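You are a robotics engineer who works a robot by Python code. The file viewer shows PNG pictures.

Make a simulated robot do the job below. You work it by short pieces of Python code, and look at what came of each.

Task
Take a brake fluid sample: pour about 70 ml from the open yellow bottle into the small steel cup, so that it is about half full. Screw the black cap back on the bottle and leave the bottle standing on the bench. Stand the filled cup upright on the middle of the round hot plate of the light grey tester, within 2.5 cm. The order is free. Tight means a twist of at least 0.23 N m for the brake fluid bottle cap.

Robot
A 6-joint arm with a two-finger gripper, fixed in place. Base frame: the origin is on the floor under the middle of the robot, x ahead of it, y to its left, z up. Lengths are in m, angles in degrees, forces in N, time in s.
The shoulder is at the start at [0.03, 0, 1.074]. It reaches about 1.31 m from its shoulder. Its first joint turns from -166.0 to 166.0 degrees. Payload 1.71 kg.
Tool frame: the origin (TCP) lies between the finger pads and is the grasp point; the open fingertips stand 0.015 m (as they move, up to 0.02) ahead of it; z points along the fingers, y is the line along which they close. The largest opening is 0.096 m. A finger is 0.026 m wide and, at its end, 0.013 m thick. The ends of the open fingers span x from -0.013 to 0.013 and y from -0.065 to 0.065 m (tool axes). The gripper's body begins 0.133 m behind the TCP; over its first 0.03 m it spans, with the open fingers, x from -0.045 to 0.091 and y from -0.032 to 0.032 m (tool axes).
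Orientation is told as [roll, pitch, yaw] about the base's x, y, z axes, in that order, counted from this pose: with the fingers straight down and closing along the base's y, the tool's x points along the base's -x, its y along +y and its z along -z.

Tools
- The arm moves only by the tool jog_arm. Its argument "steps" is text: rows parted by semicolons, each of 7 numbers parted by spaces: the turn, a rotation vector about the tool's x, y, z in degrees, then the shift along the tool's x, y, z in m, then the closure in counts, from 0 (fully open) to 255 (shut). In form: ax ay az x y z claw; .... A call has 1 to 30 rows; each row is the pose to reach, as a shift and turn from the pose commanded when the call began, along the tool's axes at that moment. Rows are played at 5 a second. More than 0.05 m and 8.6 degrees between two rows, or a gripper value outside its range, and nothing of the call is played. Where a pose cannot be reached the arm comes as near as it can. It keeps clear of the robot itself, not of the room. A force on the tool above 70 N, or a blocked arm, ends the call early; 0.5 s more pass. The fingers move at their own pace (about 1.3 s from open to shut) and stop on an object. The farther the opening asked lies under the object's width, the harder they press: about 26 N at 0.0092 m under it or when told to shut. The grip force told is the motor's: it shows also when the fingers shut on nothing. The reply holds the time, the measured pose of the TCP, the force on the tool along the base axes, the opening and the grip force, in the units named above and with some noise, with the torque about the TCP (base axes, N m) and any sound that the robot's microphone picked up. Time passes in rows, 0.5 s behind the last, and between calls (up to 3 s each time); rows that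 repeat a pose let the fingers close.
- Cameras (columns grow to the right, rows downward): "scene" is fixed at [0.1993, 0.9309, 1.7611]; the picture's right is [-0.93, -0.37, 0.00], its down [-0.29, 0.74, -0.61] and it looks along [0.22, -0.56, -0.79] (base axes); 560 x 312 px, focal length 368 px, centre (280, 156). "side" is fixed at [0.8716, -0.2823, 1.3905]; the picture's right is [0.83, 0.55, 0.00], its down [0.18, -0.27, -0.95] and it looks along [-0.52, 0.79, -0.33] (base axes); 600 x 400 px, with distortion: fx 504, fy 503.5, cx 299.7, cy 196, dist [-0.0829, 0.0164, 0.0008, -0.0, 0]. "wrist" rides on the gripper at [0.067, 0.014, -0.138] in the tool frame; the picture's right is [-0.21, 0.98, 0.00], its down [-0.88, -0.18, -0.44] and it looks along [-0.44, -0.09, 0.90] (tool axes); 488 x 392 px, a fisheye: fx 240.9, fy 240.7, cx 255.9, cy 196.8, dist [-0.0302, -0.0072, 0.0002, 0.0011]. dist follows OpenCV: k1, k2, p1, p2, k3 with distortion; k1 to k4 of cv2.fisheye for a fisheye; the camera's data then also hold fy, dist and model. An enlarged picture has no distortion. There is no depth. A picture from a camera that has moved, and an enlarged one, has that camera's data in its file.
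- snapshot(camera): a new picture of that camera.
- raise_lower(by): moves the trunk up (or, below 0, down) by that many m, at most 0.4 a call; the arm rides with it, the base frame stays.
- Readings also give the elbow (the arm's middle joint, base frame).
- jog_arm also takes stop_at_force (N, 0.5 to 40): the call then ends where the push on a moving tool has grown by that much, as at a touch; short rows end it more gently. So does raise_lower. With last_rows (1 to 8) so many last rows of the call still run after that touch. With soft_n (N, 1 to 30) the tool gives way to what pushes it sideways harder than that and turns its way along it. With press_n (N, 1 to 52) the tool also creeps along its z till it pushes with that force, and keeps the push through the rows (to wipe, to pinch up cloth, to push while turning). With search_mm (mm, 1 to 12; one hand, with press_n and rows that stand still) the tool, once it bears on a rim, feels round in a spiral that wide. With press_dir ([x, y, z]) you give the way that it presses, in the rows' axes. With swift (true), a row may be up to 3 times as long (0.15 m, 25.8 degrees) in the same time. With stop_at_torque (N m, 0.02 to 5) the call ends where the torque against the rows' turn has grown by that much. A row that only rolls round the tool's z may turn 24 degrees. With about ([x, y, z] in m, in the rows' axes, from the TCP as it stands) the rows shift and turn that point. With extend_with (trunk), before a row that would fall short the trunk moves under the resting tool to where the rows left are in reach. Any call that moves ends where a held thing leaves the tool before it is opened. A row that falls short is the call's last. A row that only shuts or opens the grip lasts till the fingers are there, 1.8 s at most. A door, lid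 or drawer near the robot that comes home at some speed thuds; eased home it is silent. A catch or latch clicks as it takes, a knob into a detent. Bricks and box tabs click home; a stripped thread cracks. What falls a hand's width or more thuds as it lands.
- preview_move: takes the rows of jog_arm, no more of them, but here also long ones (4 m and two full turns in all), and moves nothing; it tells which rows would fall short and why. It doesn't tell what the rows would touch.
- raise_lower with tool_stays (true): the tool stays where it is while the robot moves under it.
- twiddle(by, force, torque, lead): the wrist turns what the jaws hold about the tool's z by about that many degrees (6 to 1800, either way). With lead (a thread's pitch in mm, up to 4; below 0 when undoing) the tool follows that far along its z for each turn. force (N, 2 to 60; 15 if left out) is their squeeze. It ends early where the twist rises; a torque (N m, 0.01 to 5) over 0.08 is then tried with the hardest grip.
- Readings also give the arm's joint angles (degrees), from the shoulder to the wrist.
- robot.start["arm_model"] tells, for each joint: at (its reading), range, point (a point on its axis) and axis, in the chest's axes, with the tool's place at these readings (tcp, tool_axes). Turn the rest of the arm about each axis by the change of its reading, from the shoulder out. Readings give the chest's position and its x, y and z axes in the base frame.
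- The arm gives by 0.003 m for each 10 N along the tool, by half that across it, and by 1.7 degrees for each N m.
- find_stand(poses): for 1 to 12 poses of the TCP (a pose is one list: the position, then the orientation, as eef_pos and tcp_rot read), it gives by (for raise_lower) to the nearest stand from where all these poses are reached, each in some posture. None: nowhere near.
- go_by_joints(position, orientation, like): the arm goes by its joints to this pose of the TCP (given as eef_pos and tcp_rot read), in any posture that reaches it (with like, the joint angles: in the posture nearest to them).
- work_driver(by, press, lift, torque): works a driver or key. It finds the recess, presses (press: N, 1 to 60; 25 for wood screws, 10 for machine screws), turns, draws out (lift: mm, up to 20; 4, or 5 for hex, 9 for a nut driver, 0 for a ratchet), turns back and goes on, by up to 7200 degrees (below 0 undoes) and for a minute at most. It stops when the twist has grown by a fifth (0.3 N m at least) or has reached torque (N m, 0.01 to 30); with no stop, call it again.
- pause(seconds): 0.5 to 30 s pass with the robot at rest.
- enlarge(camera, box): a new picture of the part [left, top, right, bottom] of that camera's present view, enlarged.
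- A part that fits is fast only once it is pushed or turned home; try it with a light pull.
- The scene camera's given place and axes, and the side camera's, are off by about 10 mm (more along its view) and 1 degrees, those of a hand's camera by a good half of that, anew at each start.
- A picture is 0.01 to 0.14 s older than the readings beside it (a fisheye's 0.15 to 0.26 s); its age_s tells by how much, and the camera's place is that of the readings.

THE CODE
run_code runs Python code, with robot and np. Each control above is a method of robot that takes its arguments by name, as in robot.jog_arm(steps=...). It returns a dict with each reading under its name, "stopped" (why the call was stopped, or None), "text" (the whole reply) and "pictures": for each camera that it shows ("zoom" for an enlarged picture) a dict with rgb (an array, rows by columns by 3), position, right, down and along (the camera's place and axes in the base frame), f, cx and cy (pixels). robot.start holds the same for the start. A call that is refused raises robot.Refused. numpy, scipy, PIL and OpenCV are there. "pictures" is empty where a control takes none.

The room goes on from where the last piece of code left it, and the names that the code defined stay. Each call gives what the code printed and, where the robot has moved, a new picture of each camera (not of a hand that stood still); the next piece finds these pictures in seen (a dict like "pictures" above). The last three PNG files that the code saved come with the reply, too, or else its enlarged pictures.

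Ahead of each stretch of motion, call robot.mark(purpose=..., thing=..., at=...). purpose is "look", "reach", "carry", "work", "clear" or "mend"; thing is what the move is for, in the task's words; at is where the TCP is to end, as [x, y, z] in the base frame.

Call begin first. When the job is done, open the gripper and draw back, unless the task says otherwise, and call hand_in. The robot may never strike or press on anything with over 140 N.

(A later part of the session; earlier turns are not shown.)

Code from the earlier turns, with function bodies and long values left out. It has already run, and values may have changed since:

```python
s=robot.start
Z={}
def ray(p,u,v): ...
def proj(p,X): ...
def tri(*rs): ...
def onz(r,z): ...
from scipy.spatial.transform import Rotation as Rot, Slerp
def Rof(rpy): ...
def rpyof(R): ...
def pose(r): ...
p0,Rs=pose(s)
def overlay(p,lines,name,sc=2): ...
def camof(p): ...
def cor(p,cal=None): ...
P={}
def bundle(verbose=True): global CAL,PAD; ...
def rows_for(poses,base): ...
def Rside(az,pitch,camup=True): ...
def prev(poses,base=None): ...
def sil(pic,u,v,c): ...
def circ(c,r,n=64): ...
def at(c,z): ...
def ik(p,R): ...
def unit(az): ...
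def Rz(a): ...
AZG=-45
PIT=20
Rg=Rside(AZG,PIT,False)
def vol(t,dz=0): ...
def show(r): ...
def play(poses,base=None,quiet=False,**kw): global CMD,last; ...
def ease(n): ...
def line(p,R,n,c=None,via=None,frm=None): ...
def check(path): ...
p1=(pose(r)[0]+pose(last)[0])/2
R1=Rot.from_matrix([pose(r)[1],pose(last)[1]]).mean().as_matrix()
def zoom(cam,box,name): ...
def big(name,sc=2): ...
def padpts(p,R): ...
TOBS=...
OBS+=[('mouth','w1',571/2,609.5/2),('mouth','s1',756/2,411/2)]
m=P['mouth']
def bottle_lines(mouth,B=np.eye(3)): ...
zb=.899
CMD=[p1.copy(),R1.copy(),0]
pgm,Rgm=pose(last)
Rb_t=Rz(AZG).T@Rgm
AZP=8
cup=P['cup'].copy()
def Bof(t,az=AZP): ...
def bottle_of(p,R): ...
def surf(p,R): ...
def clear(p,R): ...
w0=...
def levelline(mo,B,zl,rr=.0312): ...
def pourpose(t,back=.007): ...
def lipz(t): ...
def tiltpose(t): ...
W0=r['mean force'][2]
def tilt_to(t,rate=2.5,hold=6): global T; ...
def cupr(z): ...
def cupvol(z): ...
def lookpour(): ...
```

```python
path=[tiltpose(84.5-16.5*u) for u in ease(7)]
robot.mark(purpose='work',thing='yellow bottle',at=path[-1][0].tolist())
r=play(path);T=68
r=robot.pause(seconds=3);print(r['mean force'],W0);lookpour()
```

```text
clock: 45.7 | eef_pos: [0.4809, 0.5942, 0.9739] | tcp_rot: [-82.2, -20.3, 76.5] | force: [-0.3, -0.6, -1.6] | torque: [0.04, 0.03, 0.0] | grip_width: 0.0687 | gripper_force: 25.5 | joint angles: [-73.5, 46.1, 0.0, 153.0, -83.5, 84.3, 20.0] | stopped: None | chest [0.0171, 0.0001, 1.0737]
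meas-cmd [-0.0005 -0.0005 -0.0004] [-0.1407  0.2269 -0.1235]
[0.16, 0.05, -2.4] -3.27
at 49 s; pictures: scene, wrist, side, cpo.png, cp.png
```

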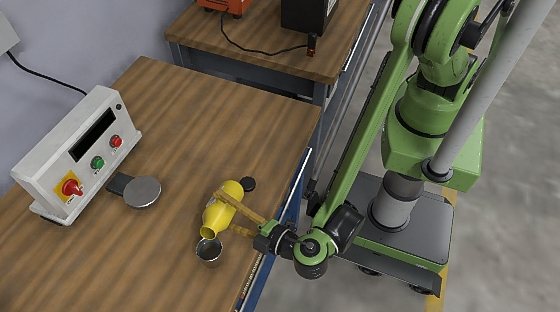

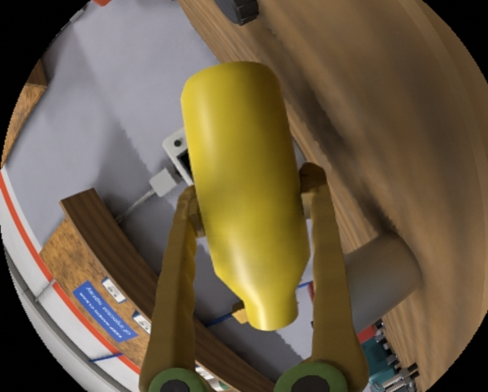

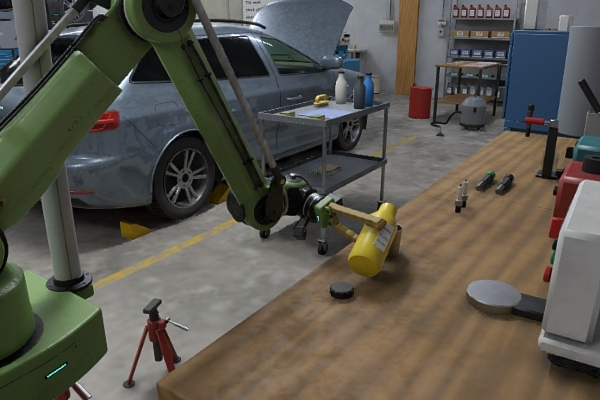

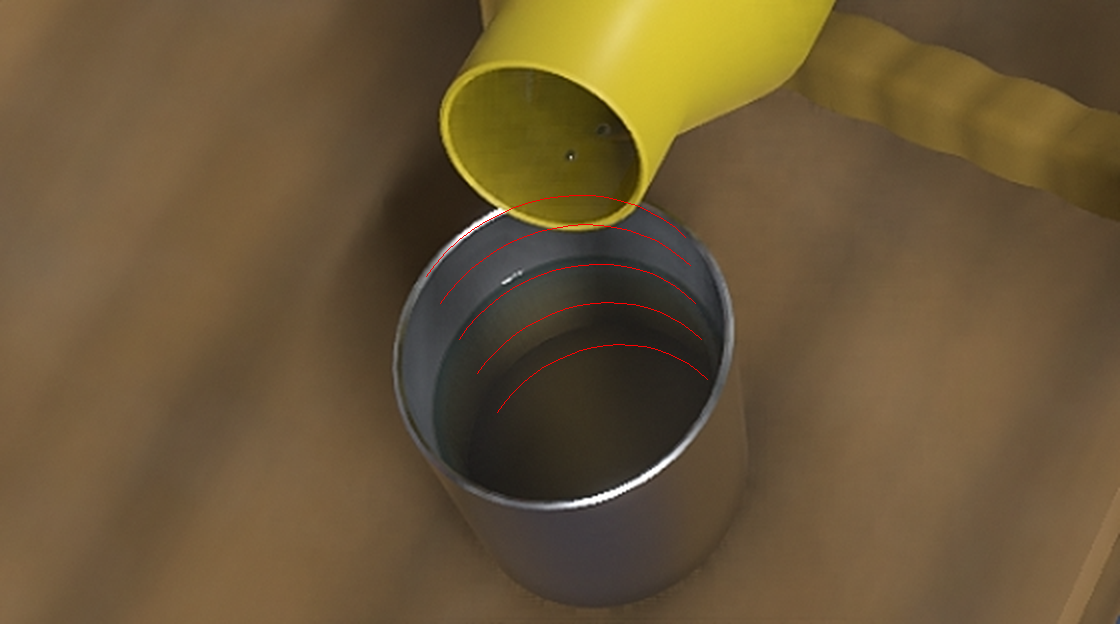

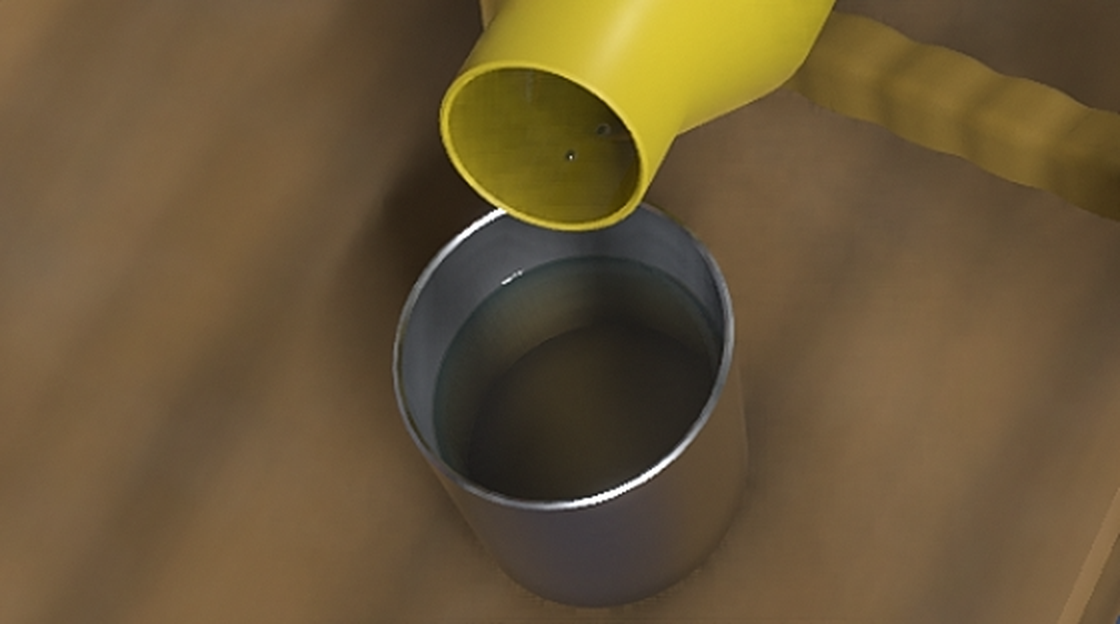

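```python
def bez(pts,u):
    pts=[np.array(x,float) for x in pts]
    while len(pts)>1: pts=[(1-u)*x+u*y for x,y in zip(pts[:-1],pts[1:])]
    return pts[0]
def sm(x): x=np.clip(x,0,1);return (1-np.cos(np.pi*x))/2
n=28;a=CMD[0];pend=pgm+[0,0,.006]
path=[]
for i in range(1,n+1):
    t=i/n;u=sm(t)
    path.append((bez([a,a+[0,-.01,.095],(a+pend)/2+[0,0,.06],pend+[0,0,.07],pend],u),Bof(68*(1-sm(t/.68)),AZP+(AZG-AZP)*sm((t-.15)/.8))@Rb_t,140))
for q in path[::2]: print(q[0],clear(q[0],q[1]))
if check(path):
    robot.mark(purpose='carry',thing='yellow bottle',at=pgm.tolist())
    r=play(path)
    r=play(line(pgm-[0,0,.002],CMD[1],4),stop_at_force=3)
    print(r['text'])
    zoom('side',[220,255,360,395],'s2');overlay(cor(Z['s2']),bottle_lines(m),'s2')
```

```text
[0.4814 0.5946 0.9755] [0.0199 0.0127 0.0346]
[0.4815 0.5928 0.9844] [0.025  0.0213 0.0378]
[0.482  0.586  0.9993] [0.0331 0.0419 0.0416]
[0.4835 0.569  1.0159] [0.0419 0.0714 0.0424]
[0.4864 0.5379 1.0302] [0.0497 0.1088 0.0385]
[0.4909 0.4915 1.0396] [0.0555 0.1552 0.0389]
[0.4965 0.4335 1.0437] [0.059  0.2093 0.0439]
[0.5026 0.3711 1.0429] [0.0598 0.2652 0.0731]
[0.5082 0.3131 1.0378] [0.0567 0.3175 0.1158]
[0.5127 0.2671 1.029 ] [0.0488 0.3612 0.154 ]
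[0.5156 0.2368 1.0174] [0.0371 0.3912 0.1806]
[0.5171 0.2211 1.0046] [0.0243 0.4067 0.1942]
[0.5176 0.2157 0.9934] [0.0131 0.4122 0.1986]
[0.5177 0.2148 0.9868] [0.0065 0.413  0.1993]
max step 0.03138152818472895 6.230636770751395
[-72.  22.   0. 148. -83.  80.  20.] [-50.  47.   0. 161. -70.  95.  92.]
every row is in reach
clock: 54.5 | eef_pos: [0.5164, 0.2151, 0.9857] | tcp_rot: [-0.9, -70.0, -44.5] | force: [0.1, -0.2, -1.7] | torque: [-0.01, 0.05, -0.02] | grip_width: 0.0687 | gripper_force: 26.2 | joint angles: [-51.6, 28.6, 0.0, 160.8, -70.4, 96.5, 92.7] | stopped: None | chest [0.0172, 0.0001, 1.0737]
meas-cmd [-0.0013  0.0003 -0.0002] [-0.0028  0.1431 -0.182 ]
clock: 55.8 | eef_pos: [0.5184, 0.214, 0.9807] | tcp_rot: [-1.0, -70.0, -44.4] | force: [0.1, 0.1, -0.7] | torque: [-0.03, -0.06, 0.01] | grip_width: 0.0687 | gripper_force: 25.4 | joint angles: [-51.5, 29.2, 0.0, 161.5, -70.5, 96.4, 92.6] | stopped: stopped in row 4: the force on the tool changed by as much as was asked; the commanded pose now lies on the row's line, as far along as the tool got | chest [0.0172, 0.0001, 1.0737]
meas-cmd [ 0.0007 -0.0008  0.0028] [-0.0273  0.167  -0.176 ]
clock: 55.8
eef_pos: [0.5184, 0.214, 0.9807]
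tcp_rot: [-1.0, -70.0, -44.4]
force: [0.1, 0.1, -0.7]
torque: [-0.03, -0.06, 0.01]
grip_width: 0.0687
gripper_force: 25.4
joint angles: [-51.5, 29.2, 0.0, 161.5, -70.5, 96.4, 92.6]
elbow: [0.1856, 0.1895, 1.5092]
joints allow a turn about the tool's z of: [80.0, -260.0]
trunk travel left (down, up): [-0.241, 0.149]
chest position: [0.0172, 0.0001, 1.0737]
chest axes: [[0.9999, 0.0, -0.0157], [0.0, 1.0, -0.0001], [0.0157, 0.0001, 0.9999]]
stopped in row 4: the force on the tool changed by as much as was asked; the commanded pose now lies on the row's line, as far along as the tool got
at 56 s; pictures: scene, wrist, side, s2.png
```

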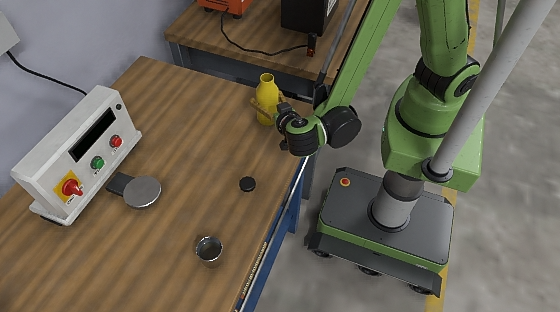

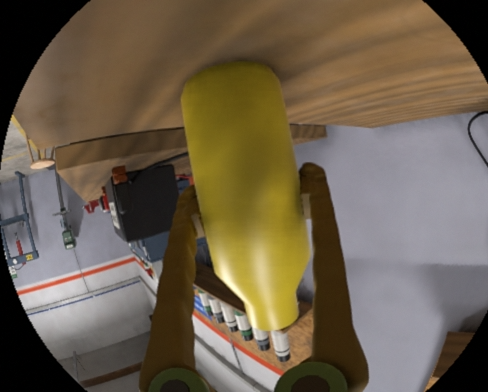

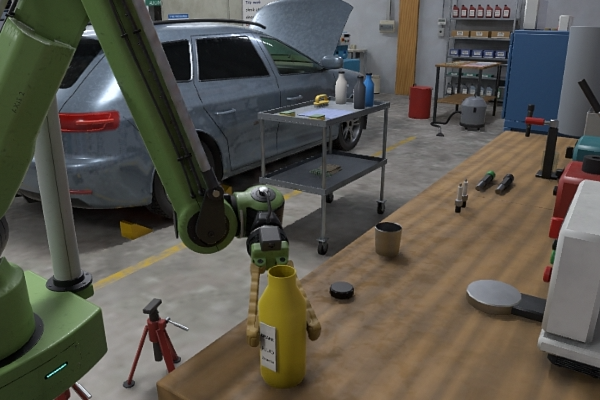

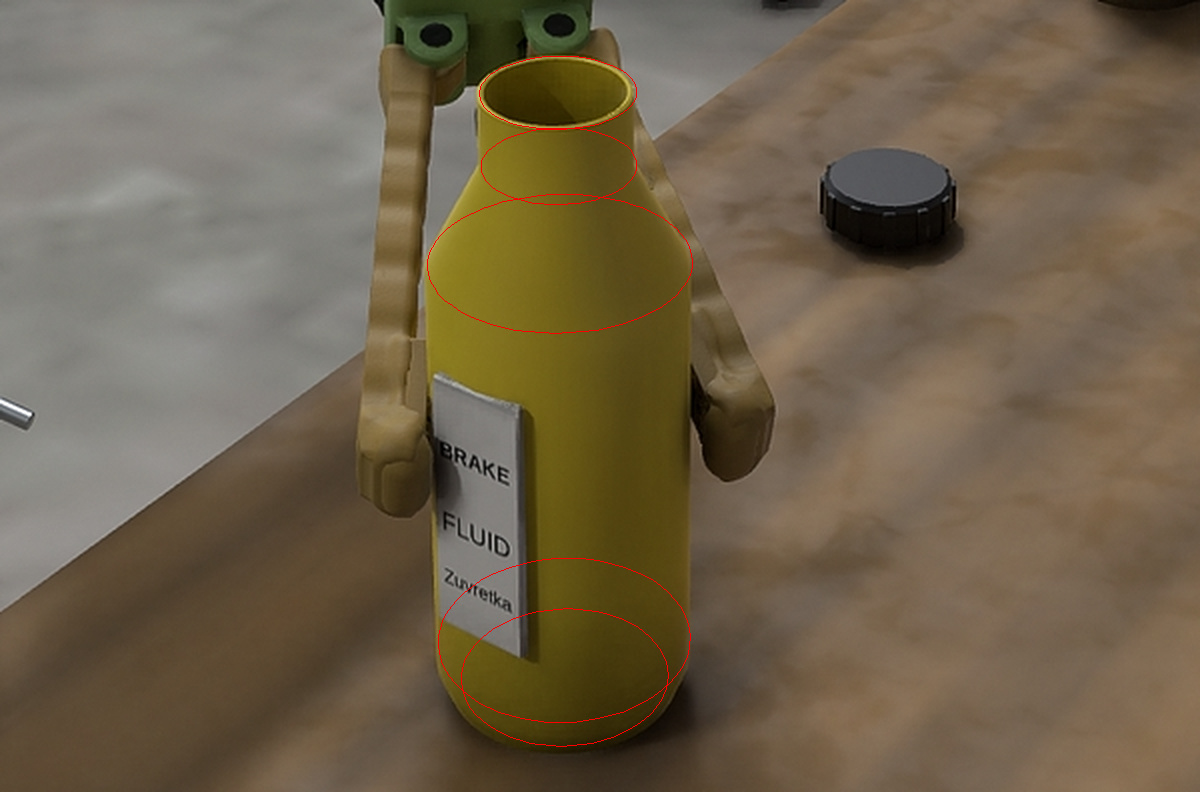

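```python
p,R=pose(last);CMD=[p.copy(),CMD[1],140]
def handpts(p,R,c=0):
    w=.048*(1-c/255);o=[]
    for z in np.linspace(-.133,.018,16):
        k=(z+.133)/.148
        for g in (1,-1):
            for x in (-.013,0,.013):
                for y in (.012+(w-.012)*k,.030+(w-.012)*k): o.append([x,g*y,z])
    for x in (-.06,0,.091):
        for y in (-.035,.035):
            for z in (-.115,-.165): o.append([x,y,z])
    return p+np.array(o)@R.T
def hclear(q):
    S=handpts(*q)
    return np.array([S[:,2].min()-zb]+[np.hypot(np.maximum(np.linalg.norm(S[:,:2]-c[:2],axis=1)-rr,0),np.maximum(S[:,2]-c[2],0)).min() for c,rr in ((m,.0327),(cup,.03),(P['cap'],.023))])
def trap(t,a=.25):
    t=np.clip(t,0,1);v=1/(1-a)
    return v*t*t/(2*a) if t<a else (1-v*(1-t)**2/(2*a) if t>1-a else v*(t-a/2))
cap=P['cap'].copy();AZC=100;Rc=Rside(AZC,90,False)
pab=at(cap,.965)
pback=p-.065*Rg[:,2]
path1=[(p,CMD[1],0)]+[(p+(pback-p)*u,CMD[1],0) for u in (.1,.35,.7,1)]
n=25;path2=[]
for i in range(1,n+1):
    t=i/n
    path2.append((bez([pback,pback-.05*Rg[:,2]+[0,0,.015],pab+[0,0,.07],pab],trap(t)),Rside(AZG,PIT+70*trap(t),False)@Rz(-(AZC-AZG)*trap(t,.22)),60*sm((t-.3)/.7)))
for q in path1+path2[::2]: print(q[0],hclear(q))
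if check(path1+path2):
    robot.mark(purpose='clear',thing='yellow bottle',at=pback.tolist())
    r=play(path1)
    robot.mark(purpose='reach',thing='black cap',at=at(cap,.920).tolist())
    r=play(path2);print(r['text'])
    p2,R2=pose(r)
    for cam,box,nm in (('wrist',[185,130,330,275],'w5'),('side',[302,245,382,305],'s5'),('scene',[212,145,282,200],'c5')):
        zoom(cam,box,nm);overlay(cor(Z[nm]),[circ(cap,.0195),[cap]],nm)
```

```text
[0.5184 0.214  0.9807] [0.0352 0.0083 0.2937 0.0981]
[0.5141 0.2183 0.9829] [0.0374 0.0097 0.2901 0.0978]
[0.5033 0.2291 0.9885] [0.0429 0.0137 0.2817 0.0984]
[0.4882 0.2442 0.9963] [0.0507 0.019  0.2708 0.0988]
[0.4752 0.2572 1.0029] [0.0574 0.0278 0.2626 0.098 ]
[0.4748 0.2576 1.0033] [0.0585 0.028  0.2636 0.0996]
[0.4717 0.2616 1.0065] [0.0649 0.0283 0.2686 0.1092]
[0.4666 0.2724 1.0121] [0.0765 0.0271 0.2786 0.129 ]
[0.4618 0.2935 1.0184] [0.0712 0.0272 0.2892 0.1218]
[0.4596 0.3211 1.0225] [0.0689 0.0294 0.2786 0.0965]
[0.4597 0.3517 1.0236] [0.0694 0.0505 0.2531 0.0751]
[0.4614 0.383  1.0214] [0.0716 0.0767 0.2275 0.0613]
[0.464  0.4125 1.0156] [0.0734 0.1103 0.2058 0.0582]
[0.467  0.438  1.0061] [0.0708 0.1462 0.1906 0.0584]
[0.4696 0.457  0.9924] [0.0652 0.1438 0.183  0.053 ]
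[0.471  0.466  0.9784] [0.0573 0.1367 0.1824 0.0447]
[0.4713 0.4682 0.9685] [0.0506 0.1357 0.1786 0.0373]
[0.4713 0.4684 0.965 ] [0.048  0.136  0.1766 0.0345]
max step 0.022750000000000006 8.319301572368143
[-57.  17.   0. 130. -70.  90. -53.] [-47.  31.   0. 162.   0. 101.  94.]
every row is in reach
clock: 57.9 | eef_pos: [0.4738, 0.2581, 1.0038] | tcp_rot: [-1.1, -70.0, -44.3] | force: [0.6, 0.0, -0.6] | torque: [-0.02, -0.01, -0.01] | grip_width: 0.0962 | gripper_force: 0.0 | joint angles: [-58.7, 26.7, 0.0, 157.6, -70.0, 103.1, 95.0] | stopped: None | chest [0.0173, 0.0001, 1.0737]
meas-cmd [-0.0014  0.0009  0.0009] [-0.0518  0.1909 -0.17  ]
clock: 63.3 | eef_pos: [0.4693, 0.4706, 0.9662] | tcp_rot: [0.0, 0.0, 99.9] | force: [0.3, -0.9, 0.6] | torque: [0.01, -0.01, 0.01] | grip_width: 0.0729 | gripper_force: 0.0 | joint angles: [-48.1, 22.4, 0.0, 132.4, -0.6, 89.4, -51.8] | stopped: None | chest [0.0171, -0.0002, 1.0737]
meas-cmd [-0.002   0.0022  0.0012] [ 0.   0.  -0.1]
clock: 63.3
eef_pos: [0.4693, 0.4706, 0.9662]
tcp_rot: [0.0, 0.0, 99.9]
force: [0.3, -0.9, 0.6]
torque: [0.01, -0.01, 0.01]
grip_width: 0.0729
gripper_force: 0.0
joint angles: [-48.1, 22.4, 0.0, 132.4, -0.6, 89.4, -51.8]
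elbow: [0.1563, 0.1429, 1.5365]
joints allow a turn about the tool's z of: [220.0, -120.0]
trunk travel left (down, up): [-0.241, 0.149]
chest position: [0.0171, -0.0002, 1.0737]
chest axes: [[0.9999, 0.0, -0.0156], [0.0, 1.0, 0.0002], [0.0156, -0.0002, 0.9999]]
at 63 s; pictures: scene, wrist, side, w5.png, s5.png, c5.png
```

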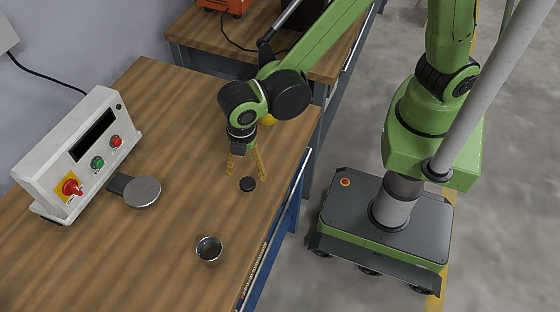

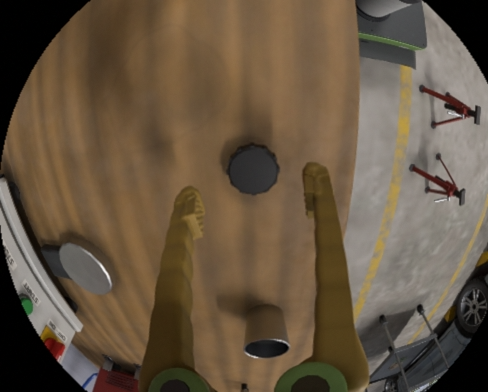

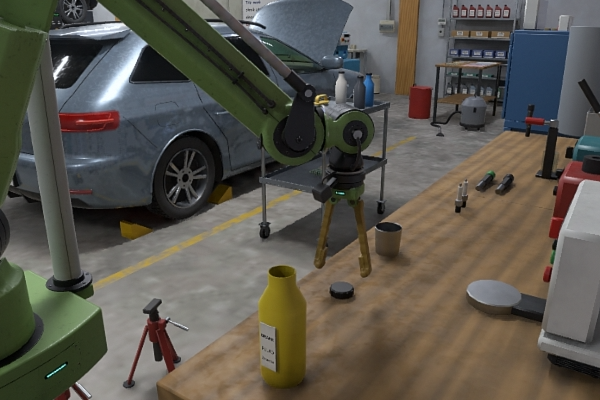

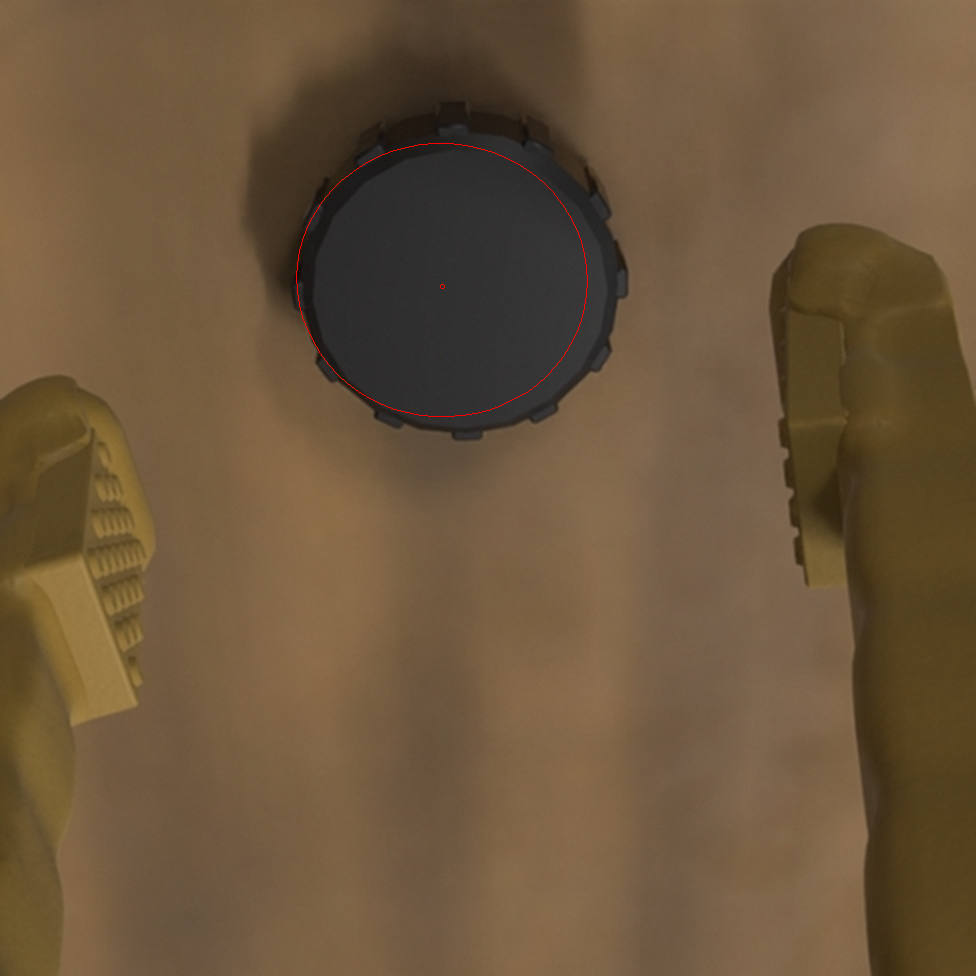

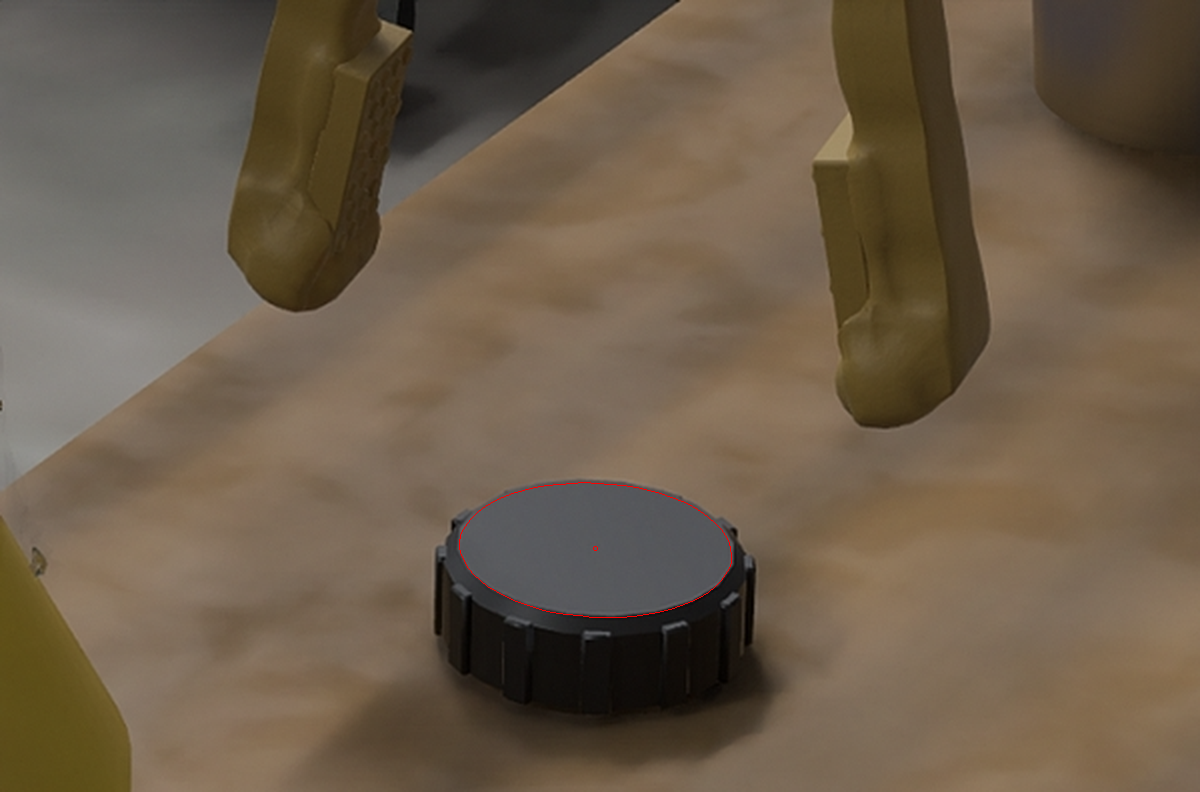

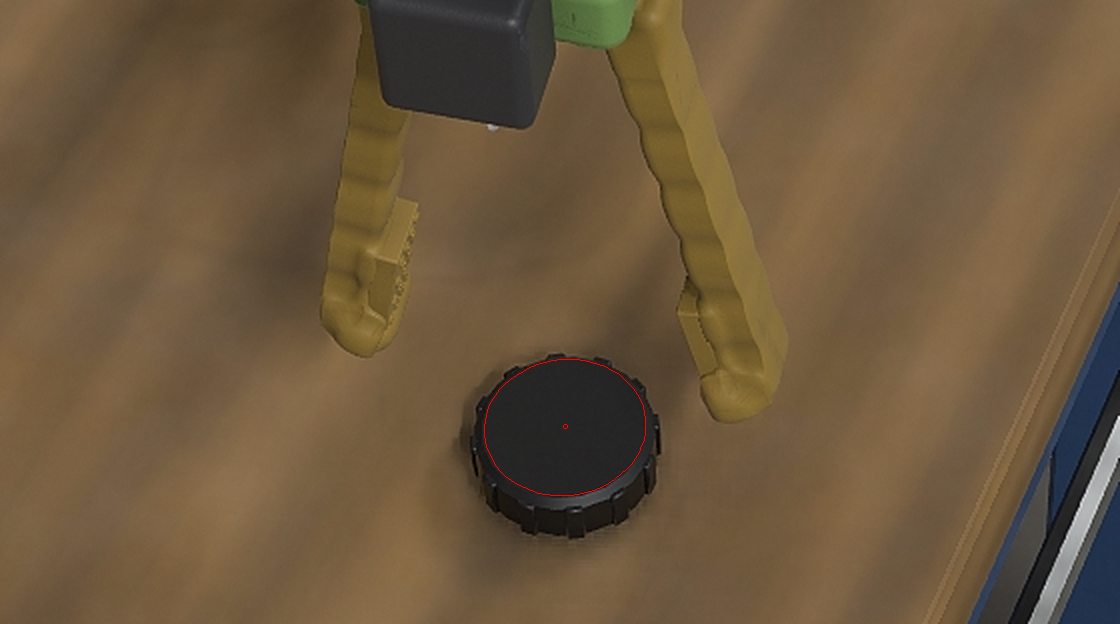

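```python
zoom('wrist',[235,300,300,365],'w6');zoom('wrist',[48,228,128,308],'w7');zoom('side',[252,255,312,295],'s6')
overlay(cor(Z['w6']),[circ(cup,.03),[cup]],'w6');overlay(cor(Z['w7']),[circ(P['plate'],.047),[P['plate']]],'w7');overlay(cor(Z['s6']),[circ(m,.019),[m]],'s6')
pc5={(1,-1):[('s5',813,163),('c5',417,204),('w5',84,556)],(-1,1):[('s5',412,32),('c5',678,312),('w5',807,587)],(1,1):[('s5',367,84),('w5',788,420)],(-1,-1):[('c5',398,263),('w5',137,705)]}
for k,v in pc5.items():
    X,e=tri(*[ray(cor(Z[n]),u/2,w/2) for n,u,w in v if len(v)==2 or n!='w5']);print(k,R2.T@(X-p2),e, R2.T@(onz(ray(cor(Z['w5']),v[-1][1]/2,v[-1][2]/2),p2[2]+.0198)-p2))
print(R2.T@(cap-p2),R2.T@(onz(ray(cor(Z['w5']),458/2,293/2),cap[2])-p2))
print(Z['w5']['position'],Z['w6']['position'],R2.T@(Z['w5']['position']-p2))
```

```text
(1, -1) [ 0.0111 -0.0342 -0.0209] [0.00014592808711395394, 0.0001459280871138557] [ 0.0093 -0.0329 -0.0198]
(-1, 1) [-0.006   0.0314 -0.0211] [0.00012910365459185618, 0.00012910365459187077] [-0.008   0.0321 -0.0198]
(1, 1) [ 0.0094  0.0323 -0.0193] [8.632928867101566e-05, 8.632928867109226e-05] [ 0.0097  0.0323 -0.0198]
(-1, -1) [-0.0066 -0.0331 -0.0218] [0.0006382075971610099, 0.0006382075971611345] [-0.0079 -0.0333 -0.0198]
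[ 0.0025 -0.0016  0.0506] [0.0011 0.0002 0.0506]
[0.4677 0.4006 1.1032] [0.4677 0.4006 1.1032] [ 0.0687  0.0136 -0.137 ]
at 63 s; pictures: w6.png, w7.png, s6.png
```

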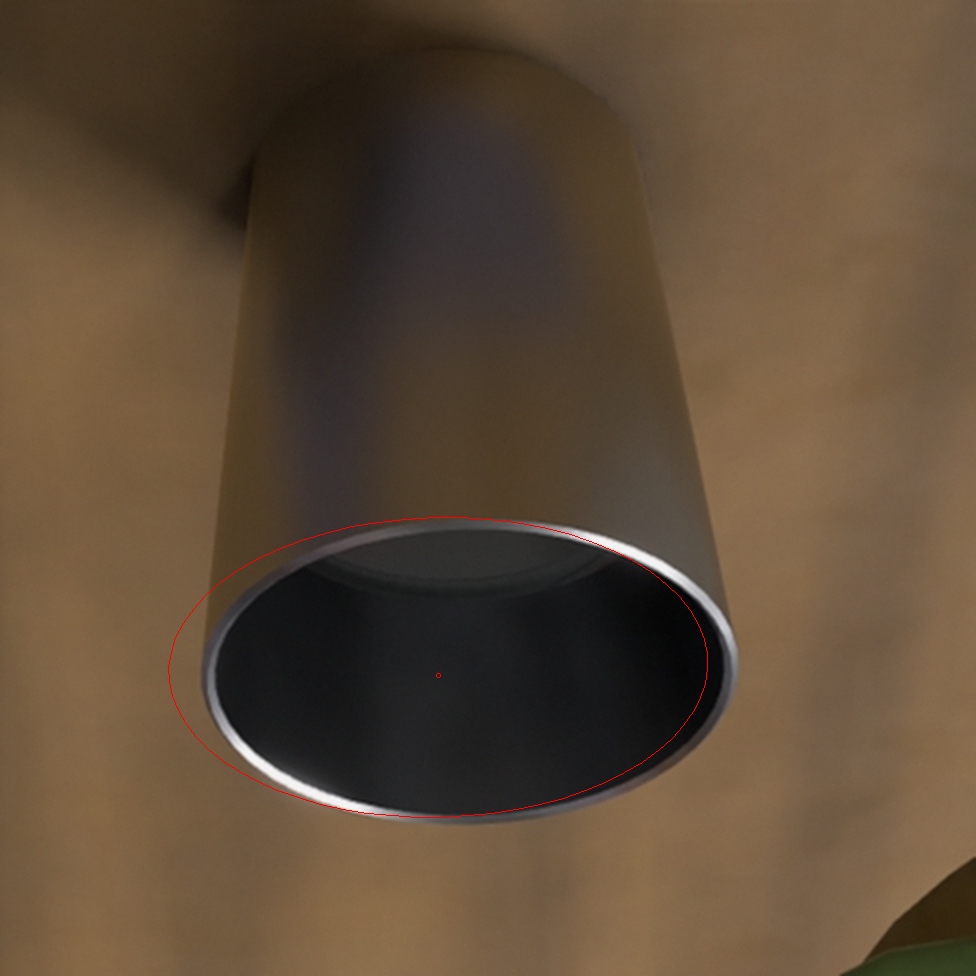

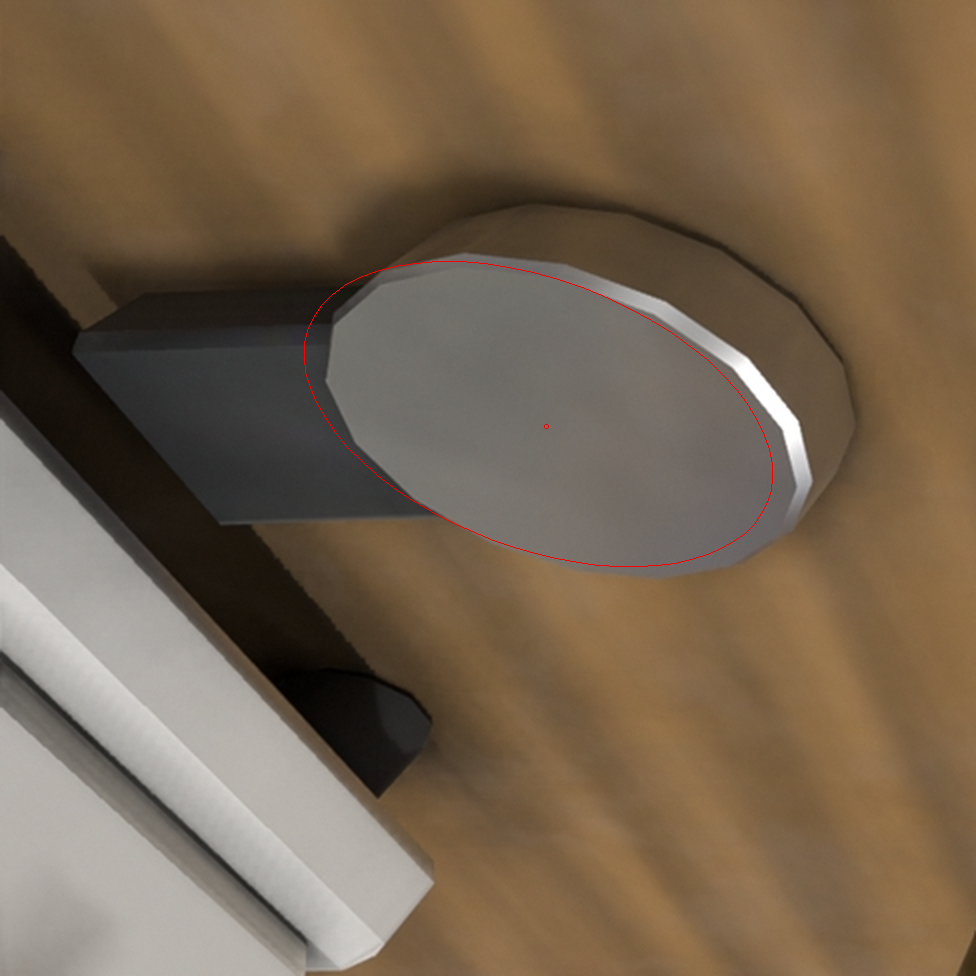

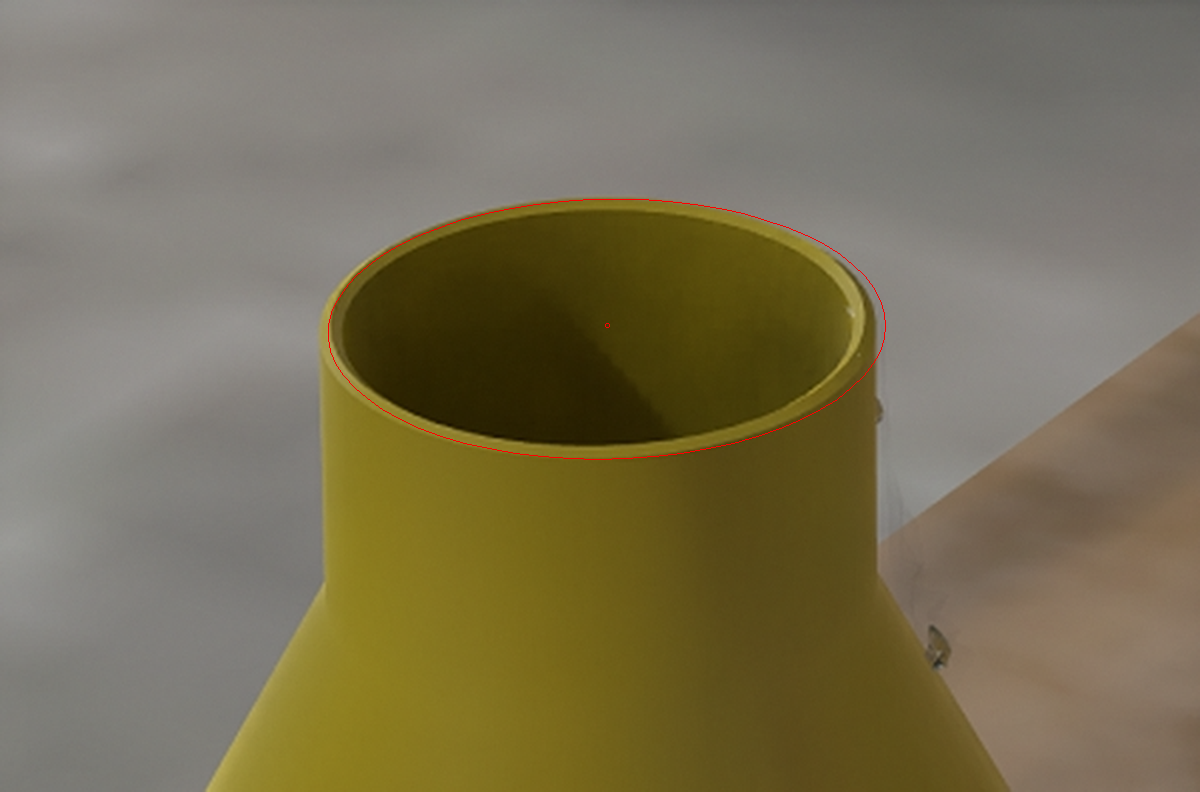

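```python
def camM(p): return np.stack([p['right'],p['down'],p['along']],1)
HE_R=Rot.from_matrix([Rs.T@camM(s['pictures']['wrist']),R1.T@camM(Z['w1']),pose(w0)[1].T@camM(Z['w3'])]).mean().as_matrix()
HE_t=np.mean([Rs.T@(s['pictures']['wrist']['position']-p0),R1.T@(Z['w1']['position']-p1),pose(w0)[1].T@(Z['w3']['position']-pose(w0)[0])],0)
def wpose(p):
    R=Rot.from_matrix(camM(p)@HE_R.T).as_matrix();return p['position']-R@HE_t,R
p2,R2=wpose(Z['w5']);print(HE_t,p2,rpyof(R2))
for k,v in pc5.items():
    for n,u,w in v: TOBS.append((k[0],k[1],n,u/2,w/2,(p2+R2@[0,-k[1]*.0091,.0017],R2)))
OBS+=[('cap','w5',458/2,293/2),('cup','w6',470/2,680/2),('plate','w7',569/2,433/2),('cup','w4',351/2,902/2)]
bundle()
```

```text
[ 0.0673  0.014  -0.1374] [0.4698 0.4696 0.966 ] [ 0.0436 -0.1002 99.9341]
cap [0.4694 0.4696 0.9158] [0.0004 0.0004 0.0006]
corner [0.3733 0.1019 0.8983] [0.0014 0.0014 0.0015]
cup [0.4607 0.6922 0.9595] [0.0004 0.0005 0.0005]
mouth [0.5159 0.2174 1.0693] [0.0005 0.0006 0.0004]
plate [0.7182 0.6014 0.9188] [0.0005 0.0005 0.0006]
cal deg [[-0.5759  0.6136 -0.4454]
 [ 0.3105 -0.3553 -0.067 ]
 [-0.1299  0.2577 -0.0098]] [[-0.0025  0.0107 -0.0152]
 [ 0.0063  0.0067  0.0122]
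 [ 0.002  -0.0021 -0.0042]] pad [ 0.0087  0.0416 -0.0225] [0.0002 0.0001 0.0005] cost 17.61556879677076 [-0.8  0.9 -0.6 -0.4  1.5 -1.3  0.4 -0.5 -0.1  0.9  1.   1.  -0.3  0.7 -0.   0.5 -0.5 -0.6  0.1 -0.   0.1  0.2 -0.2  0.2 -1.1 -0.6  0.1  0.8  1.5
 -0.9  0.2  0.2  0.3 -0.1 -0.5  0.1 -0.1 -0.5 -0.1  0.4 -0.2  0.1 -0.2 -0.1  0.1  0.5 -0.   0.4  0.   0.5 -1.   0.3 -0.4 -0.8 -1.4 -1.   0.2 -0.
  0.5  0.2 -0.2 -0.3 -0.   0.1 -0.5  0.2 -0.2  0.5 -0.1 -0.2  0.5  0.7  0.9 -0.1 -0.  -0.3 -0.1 -0.3 -1.  -0.1 -0.1 -1.3  0.6  0.3  0.4 -0.   0.2
  0.5  0.6 -0.7  0.1 -0.4  0.8  1.1 -1.2  0.2  0.3 -0.1  1.  -0.1  0.   0.4 -0.1 -0.2  0.7 -0.1]
at 63 s; pictures: none, as the robot has not moved
```

```python
cap=P['cap'].copy();cup=P['cup'].copy();zb=.8995
CMD=[p2.copy(),R2.copy(),60]
pcg=at(cap,.9213)
r=play(line(pcg,Rc,7,c=75))
e=pose(r)[0]-pcg
if abs(e[2])<.0013 and abs(r['force'][2])<3:
    r=play([(pcg,Rc,200)])
def capviews():
    for cam,box,nm in (('wrist',[195,125,325,255],'w8'),('side',[307,260,377,312],'s8'),('scene',[217,158,277,200],'c8')):
        zoom(cam,box,nm);overlay(cor(Z[nm]),[circ(cap,.0195),[cap]],nm)
capviews()
```

```text
clock: 65.1 | eef_pos: [0.4723, 0.4703, 0.921] | tcp_rot: [0.1, -0.1, 99.9] | force: [0.0, -0.1, 0.3] | torque: [-0.01, 0.04, 0.01] | grip_width: 0.0669 | gripper_force: 0.1 | joint angles: [-47.9, 26.4, 0.0, 137.7, -0.5, 89.4, -51.9] | stopped: None | chest [0.0171, 0.0001, 1.0737]
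meas-cmd [ 0.0029  0.0007 -0.0003] [ 0.0812  0.1158 -0.0999]
clock: 66.3 | eef_pos: [0.4723, 0.4705, 0.9213] | tcp_rot: [0.2, 0.2, 99.9] | force: [0.1, -1.5, 0.3] | mean force: [0.19, -0.12, 0.01] | torque: [-0.02, -0.01, 0.01] | grip_width: 0.0434 | gripper_force: 25.7 | joint angles: [-48.0, 26.5, 0.0, 137.6, -0.7, 89.6, -51.8] | stopped: None | chest [0.0171, 0.0001, 1.0737]
meas-cmd [0.0029 0.0009 0.    ] [-0.2315  0.1624 -0.1003]
at 66 s; pictures: scene, wrist, side, w8.png, s8.png, c8.png
```

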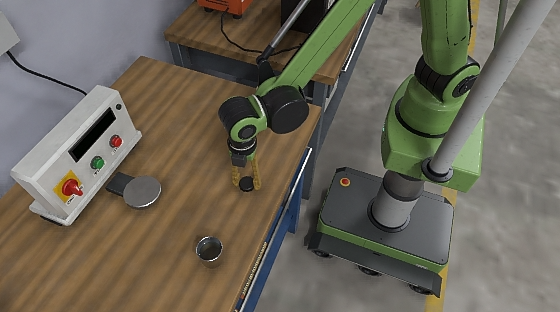

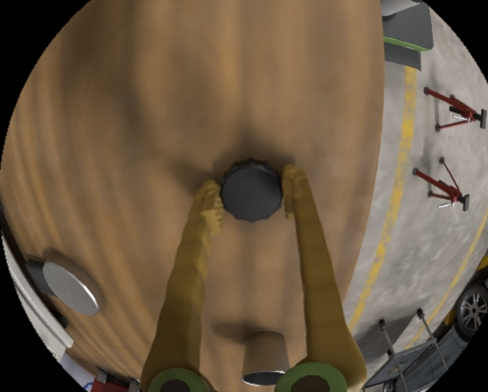

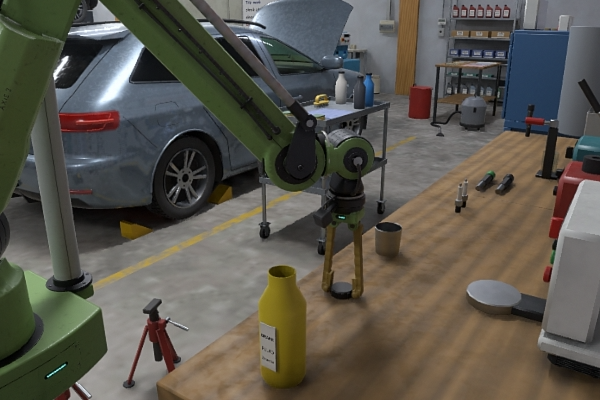

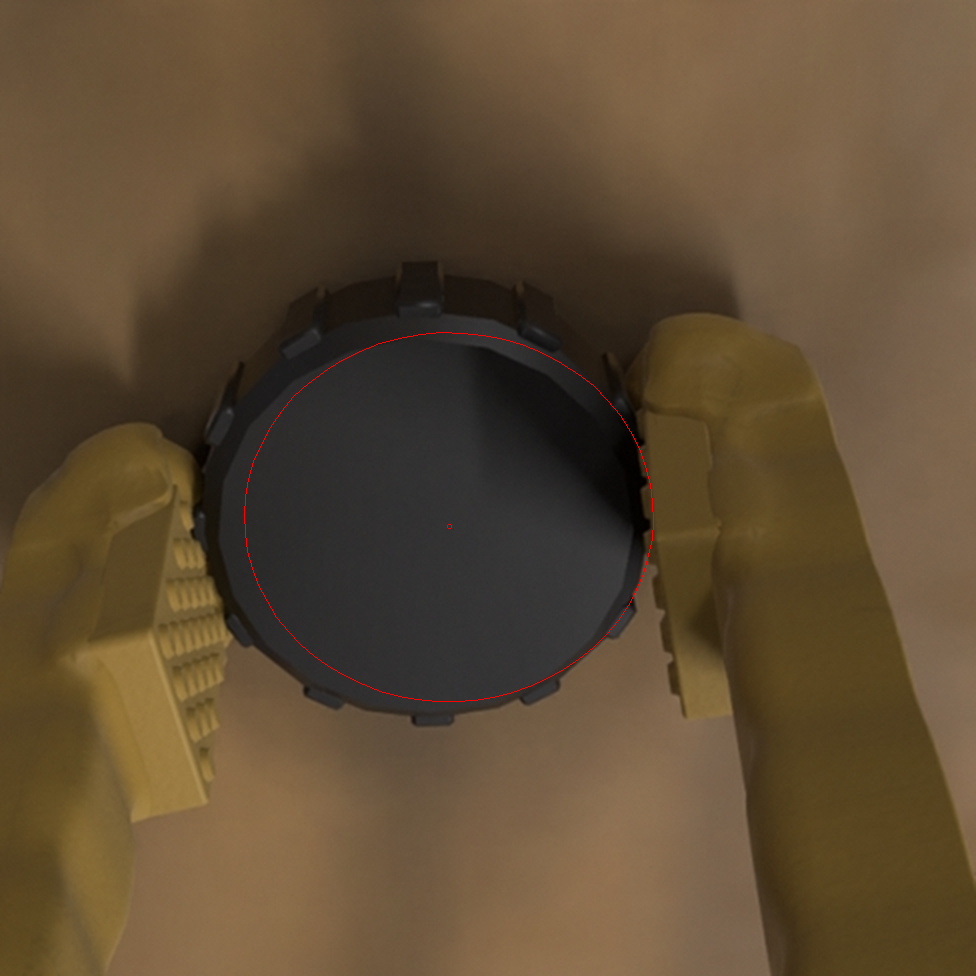

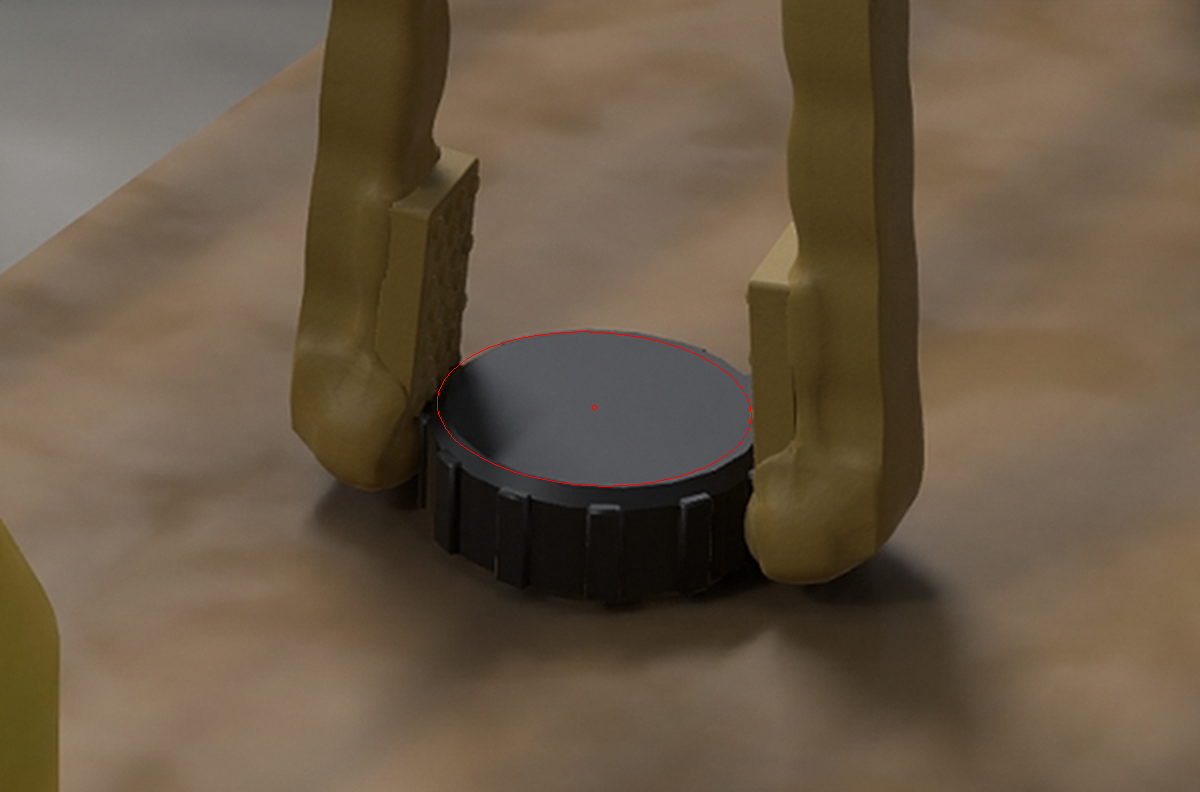

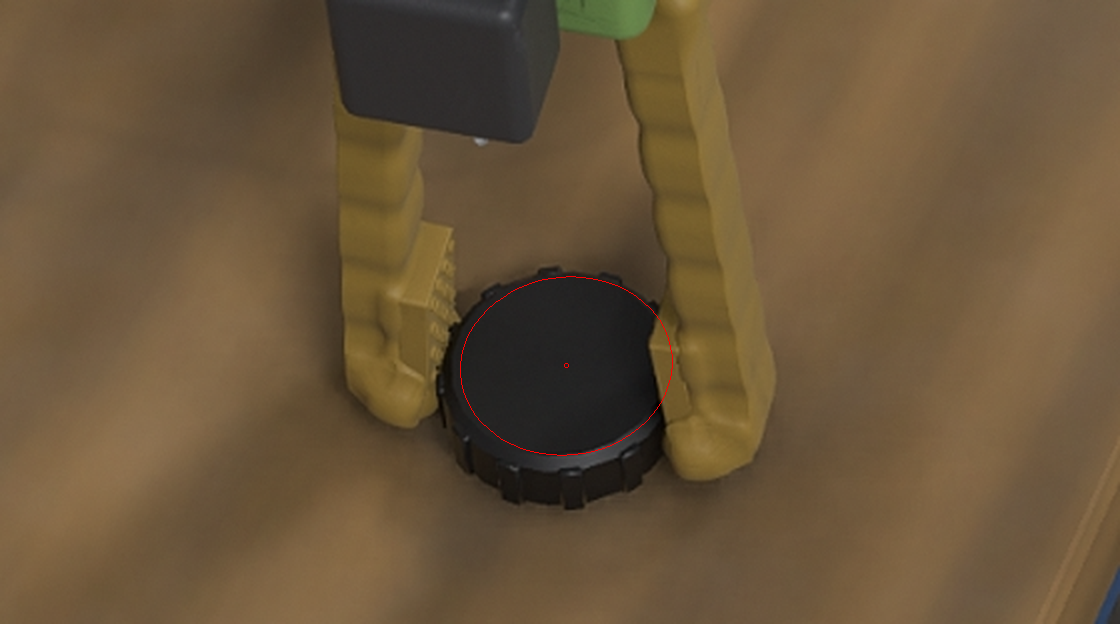

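```python
p3,R3=wpose(Z['w8'])
capt=R3.T@(onz(ray(cor(Z['w8']),425/2,531/2),cap[2])-p3);print('cap top in tool',capt)
m=onz(ray(cor(Z['s6']),598/2,324.5/2),P['mouth'][2]);print(m)
AZB=185;Rb=Rside(AZB,90,False)
CMD=[(CMD[0]+p3)/2,Rc,200]
pov=at(m,m[2]+.0218+.012)-Rb@[capt[0],capt[1],0]
path=line(pov,Rb,20,via=[CMD[0]+[0,0,.15],pov+[0,.03,.075]])
for q in path[::2]: print(q[0],hclear((q[0],q[1],140)))
if check(path):
    robot.mark(purpose='carry',thing='black cap',at=at(m,m[2]+.012).tolist())
    r=play(path);print(r['text'])
def neckviews():
    for cam,box,nm in (('wrist',[195,115,325,245],'w9'),('side',[247,238,317,298],'s9'),('scene',[240,52,294,96],'c9')):
        zoom(cam,box,nm)
    p,R=wpose(Z['w9']);c=p+R@capt;print('tcp',p,rpyof(R),'cap-m',c-m)
    for nm in ('w9','s9','c9'): overlay(cor(Z[nm]),[c+circ([0,0,0],.0195)@R.T,[c],circ(m,.019),circ(m-[0,0,.0465],.0327)],nm)
neckviews()
```

```text
cap top in tool [ 0.0008 -0.0001  0.0054]
[0.5152 0.2172 1.0693]
[0.4704 0.4701 0.924 ] [0.0065 0.1364 0.1525 0.    ]
[0.4708 0.4682 0.9454] [0.0279 0.1311 0.1643 0.0116]
[0.473  0.4571 0.9839] [0.0664 0.119  0.1826 0.0502]
[0.4785 0.4287 1.0316] [0.1141 0.1147 0.212  0.0979]
[0.4873 0.3823 1.0776] [0.1601 0.1029 0.2655 0.1489]
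[0.4976 0.3268 1.1113] [0.1938 0.0477 0.3265 0.1971]
[0.5064 0.2763 1.1267] [0.2092 0.0394 0.3775 0.2342]
[0.5119 0.2413 1.1248] [0.2073 0.0375 0.4094 0.2539]
[0.5141 0.2235 1.1138] [0.1963 0.0265 0.4233 0.2585]
[0.5144 0.2176 1.1045] [0.187  0.0172 0.4268 0.2571]
max step 0.03376710266531376 6.64846476420982
[ -47.    2.    0.  115.   -0.   90. -161.] [-24.  28.   0. 138.   0.  90. -54.]
every row is in reach
clock: 70.6 | eef_pos: [0.5145, 0.2155, 1.1026] | tcp_rot: [0.2, -0.2, -175.0] | force: [0.6, 0.0, -0.3] | torque: [-0.01, 0.0, 0.0] | grip_width: 0.0406 | gripper_force: 25.6 | joint angles: [-25.2, 0.3, 0.0, 117.2, -0.5, 89.5, -159.8] | stopped: None | chest [0.017, -0.0, 1.0737]
meas-cmd [ 0.0001 -0.0015 -0.0005] [-0.2167  0.1818  0.0003]
clock: 70.6
eef_pos: [0.5145, 0.2155, 1.1026]
tcp_rot: [0.2, -0.2, -175.0]
force: [0.6, 0.0, -0.3]
torque: [-0.01, 0.0, 0.0]
grip_width: 0.0406
gripper_force: 25.6
joint angles: [-25.2, 0.3, 0.0, 117.2, -0.5, 89.5, -159.8]
elbow: [0.0318, 0.0011, 1.5749]
joints allow a turn about the tool's z of: [330.0, -10.0]
trunk travel left (down, up): [-0.241, 0.149]
chest position: [0.017, -0.0, 1.0737]
chest axes: [[0.9999, 0.0, -0.0156], [0.0, 1.0, 0.0], [0.0156, 0.0, 0.9999]]
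tcp [0.5143 0.2176 1.1021] [   0.1879   -0.1813 -175.0969] cap-m [-0.0001  0.0006  0.0274]
at 71 s; pictures: scene, wrist, side, w9.png, s9.png, c9.png
```

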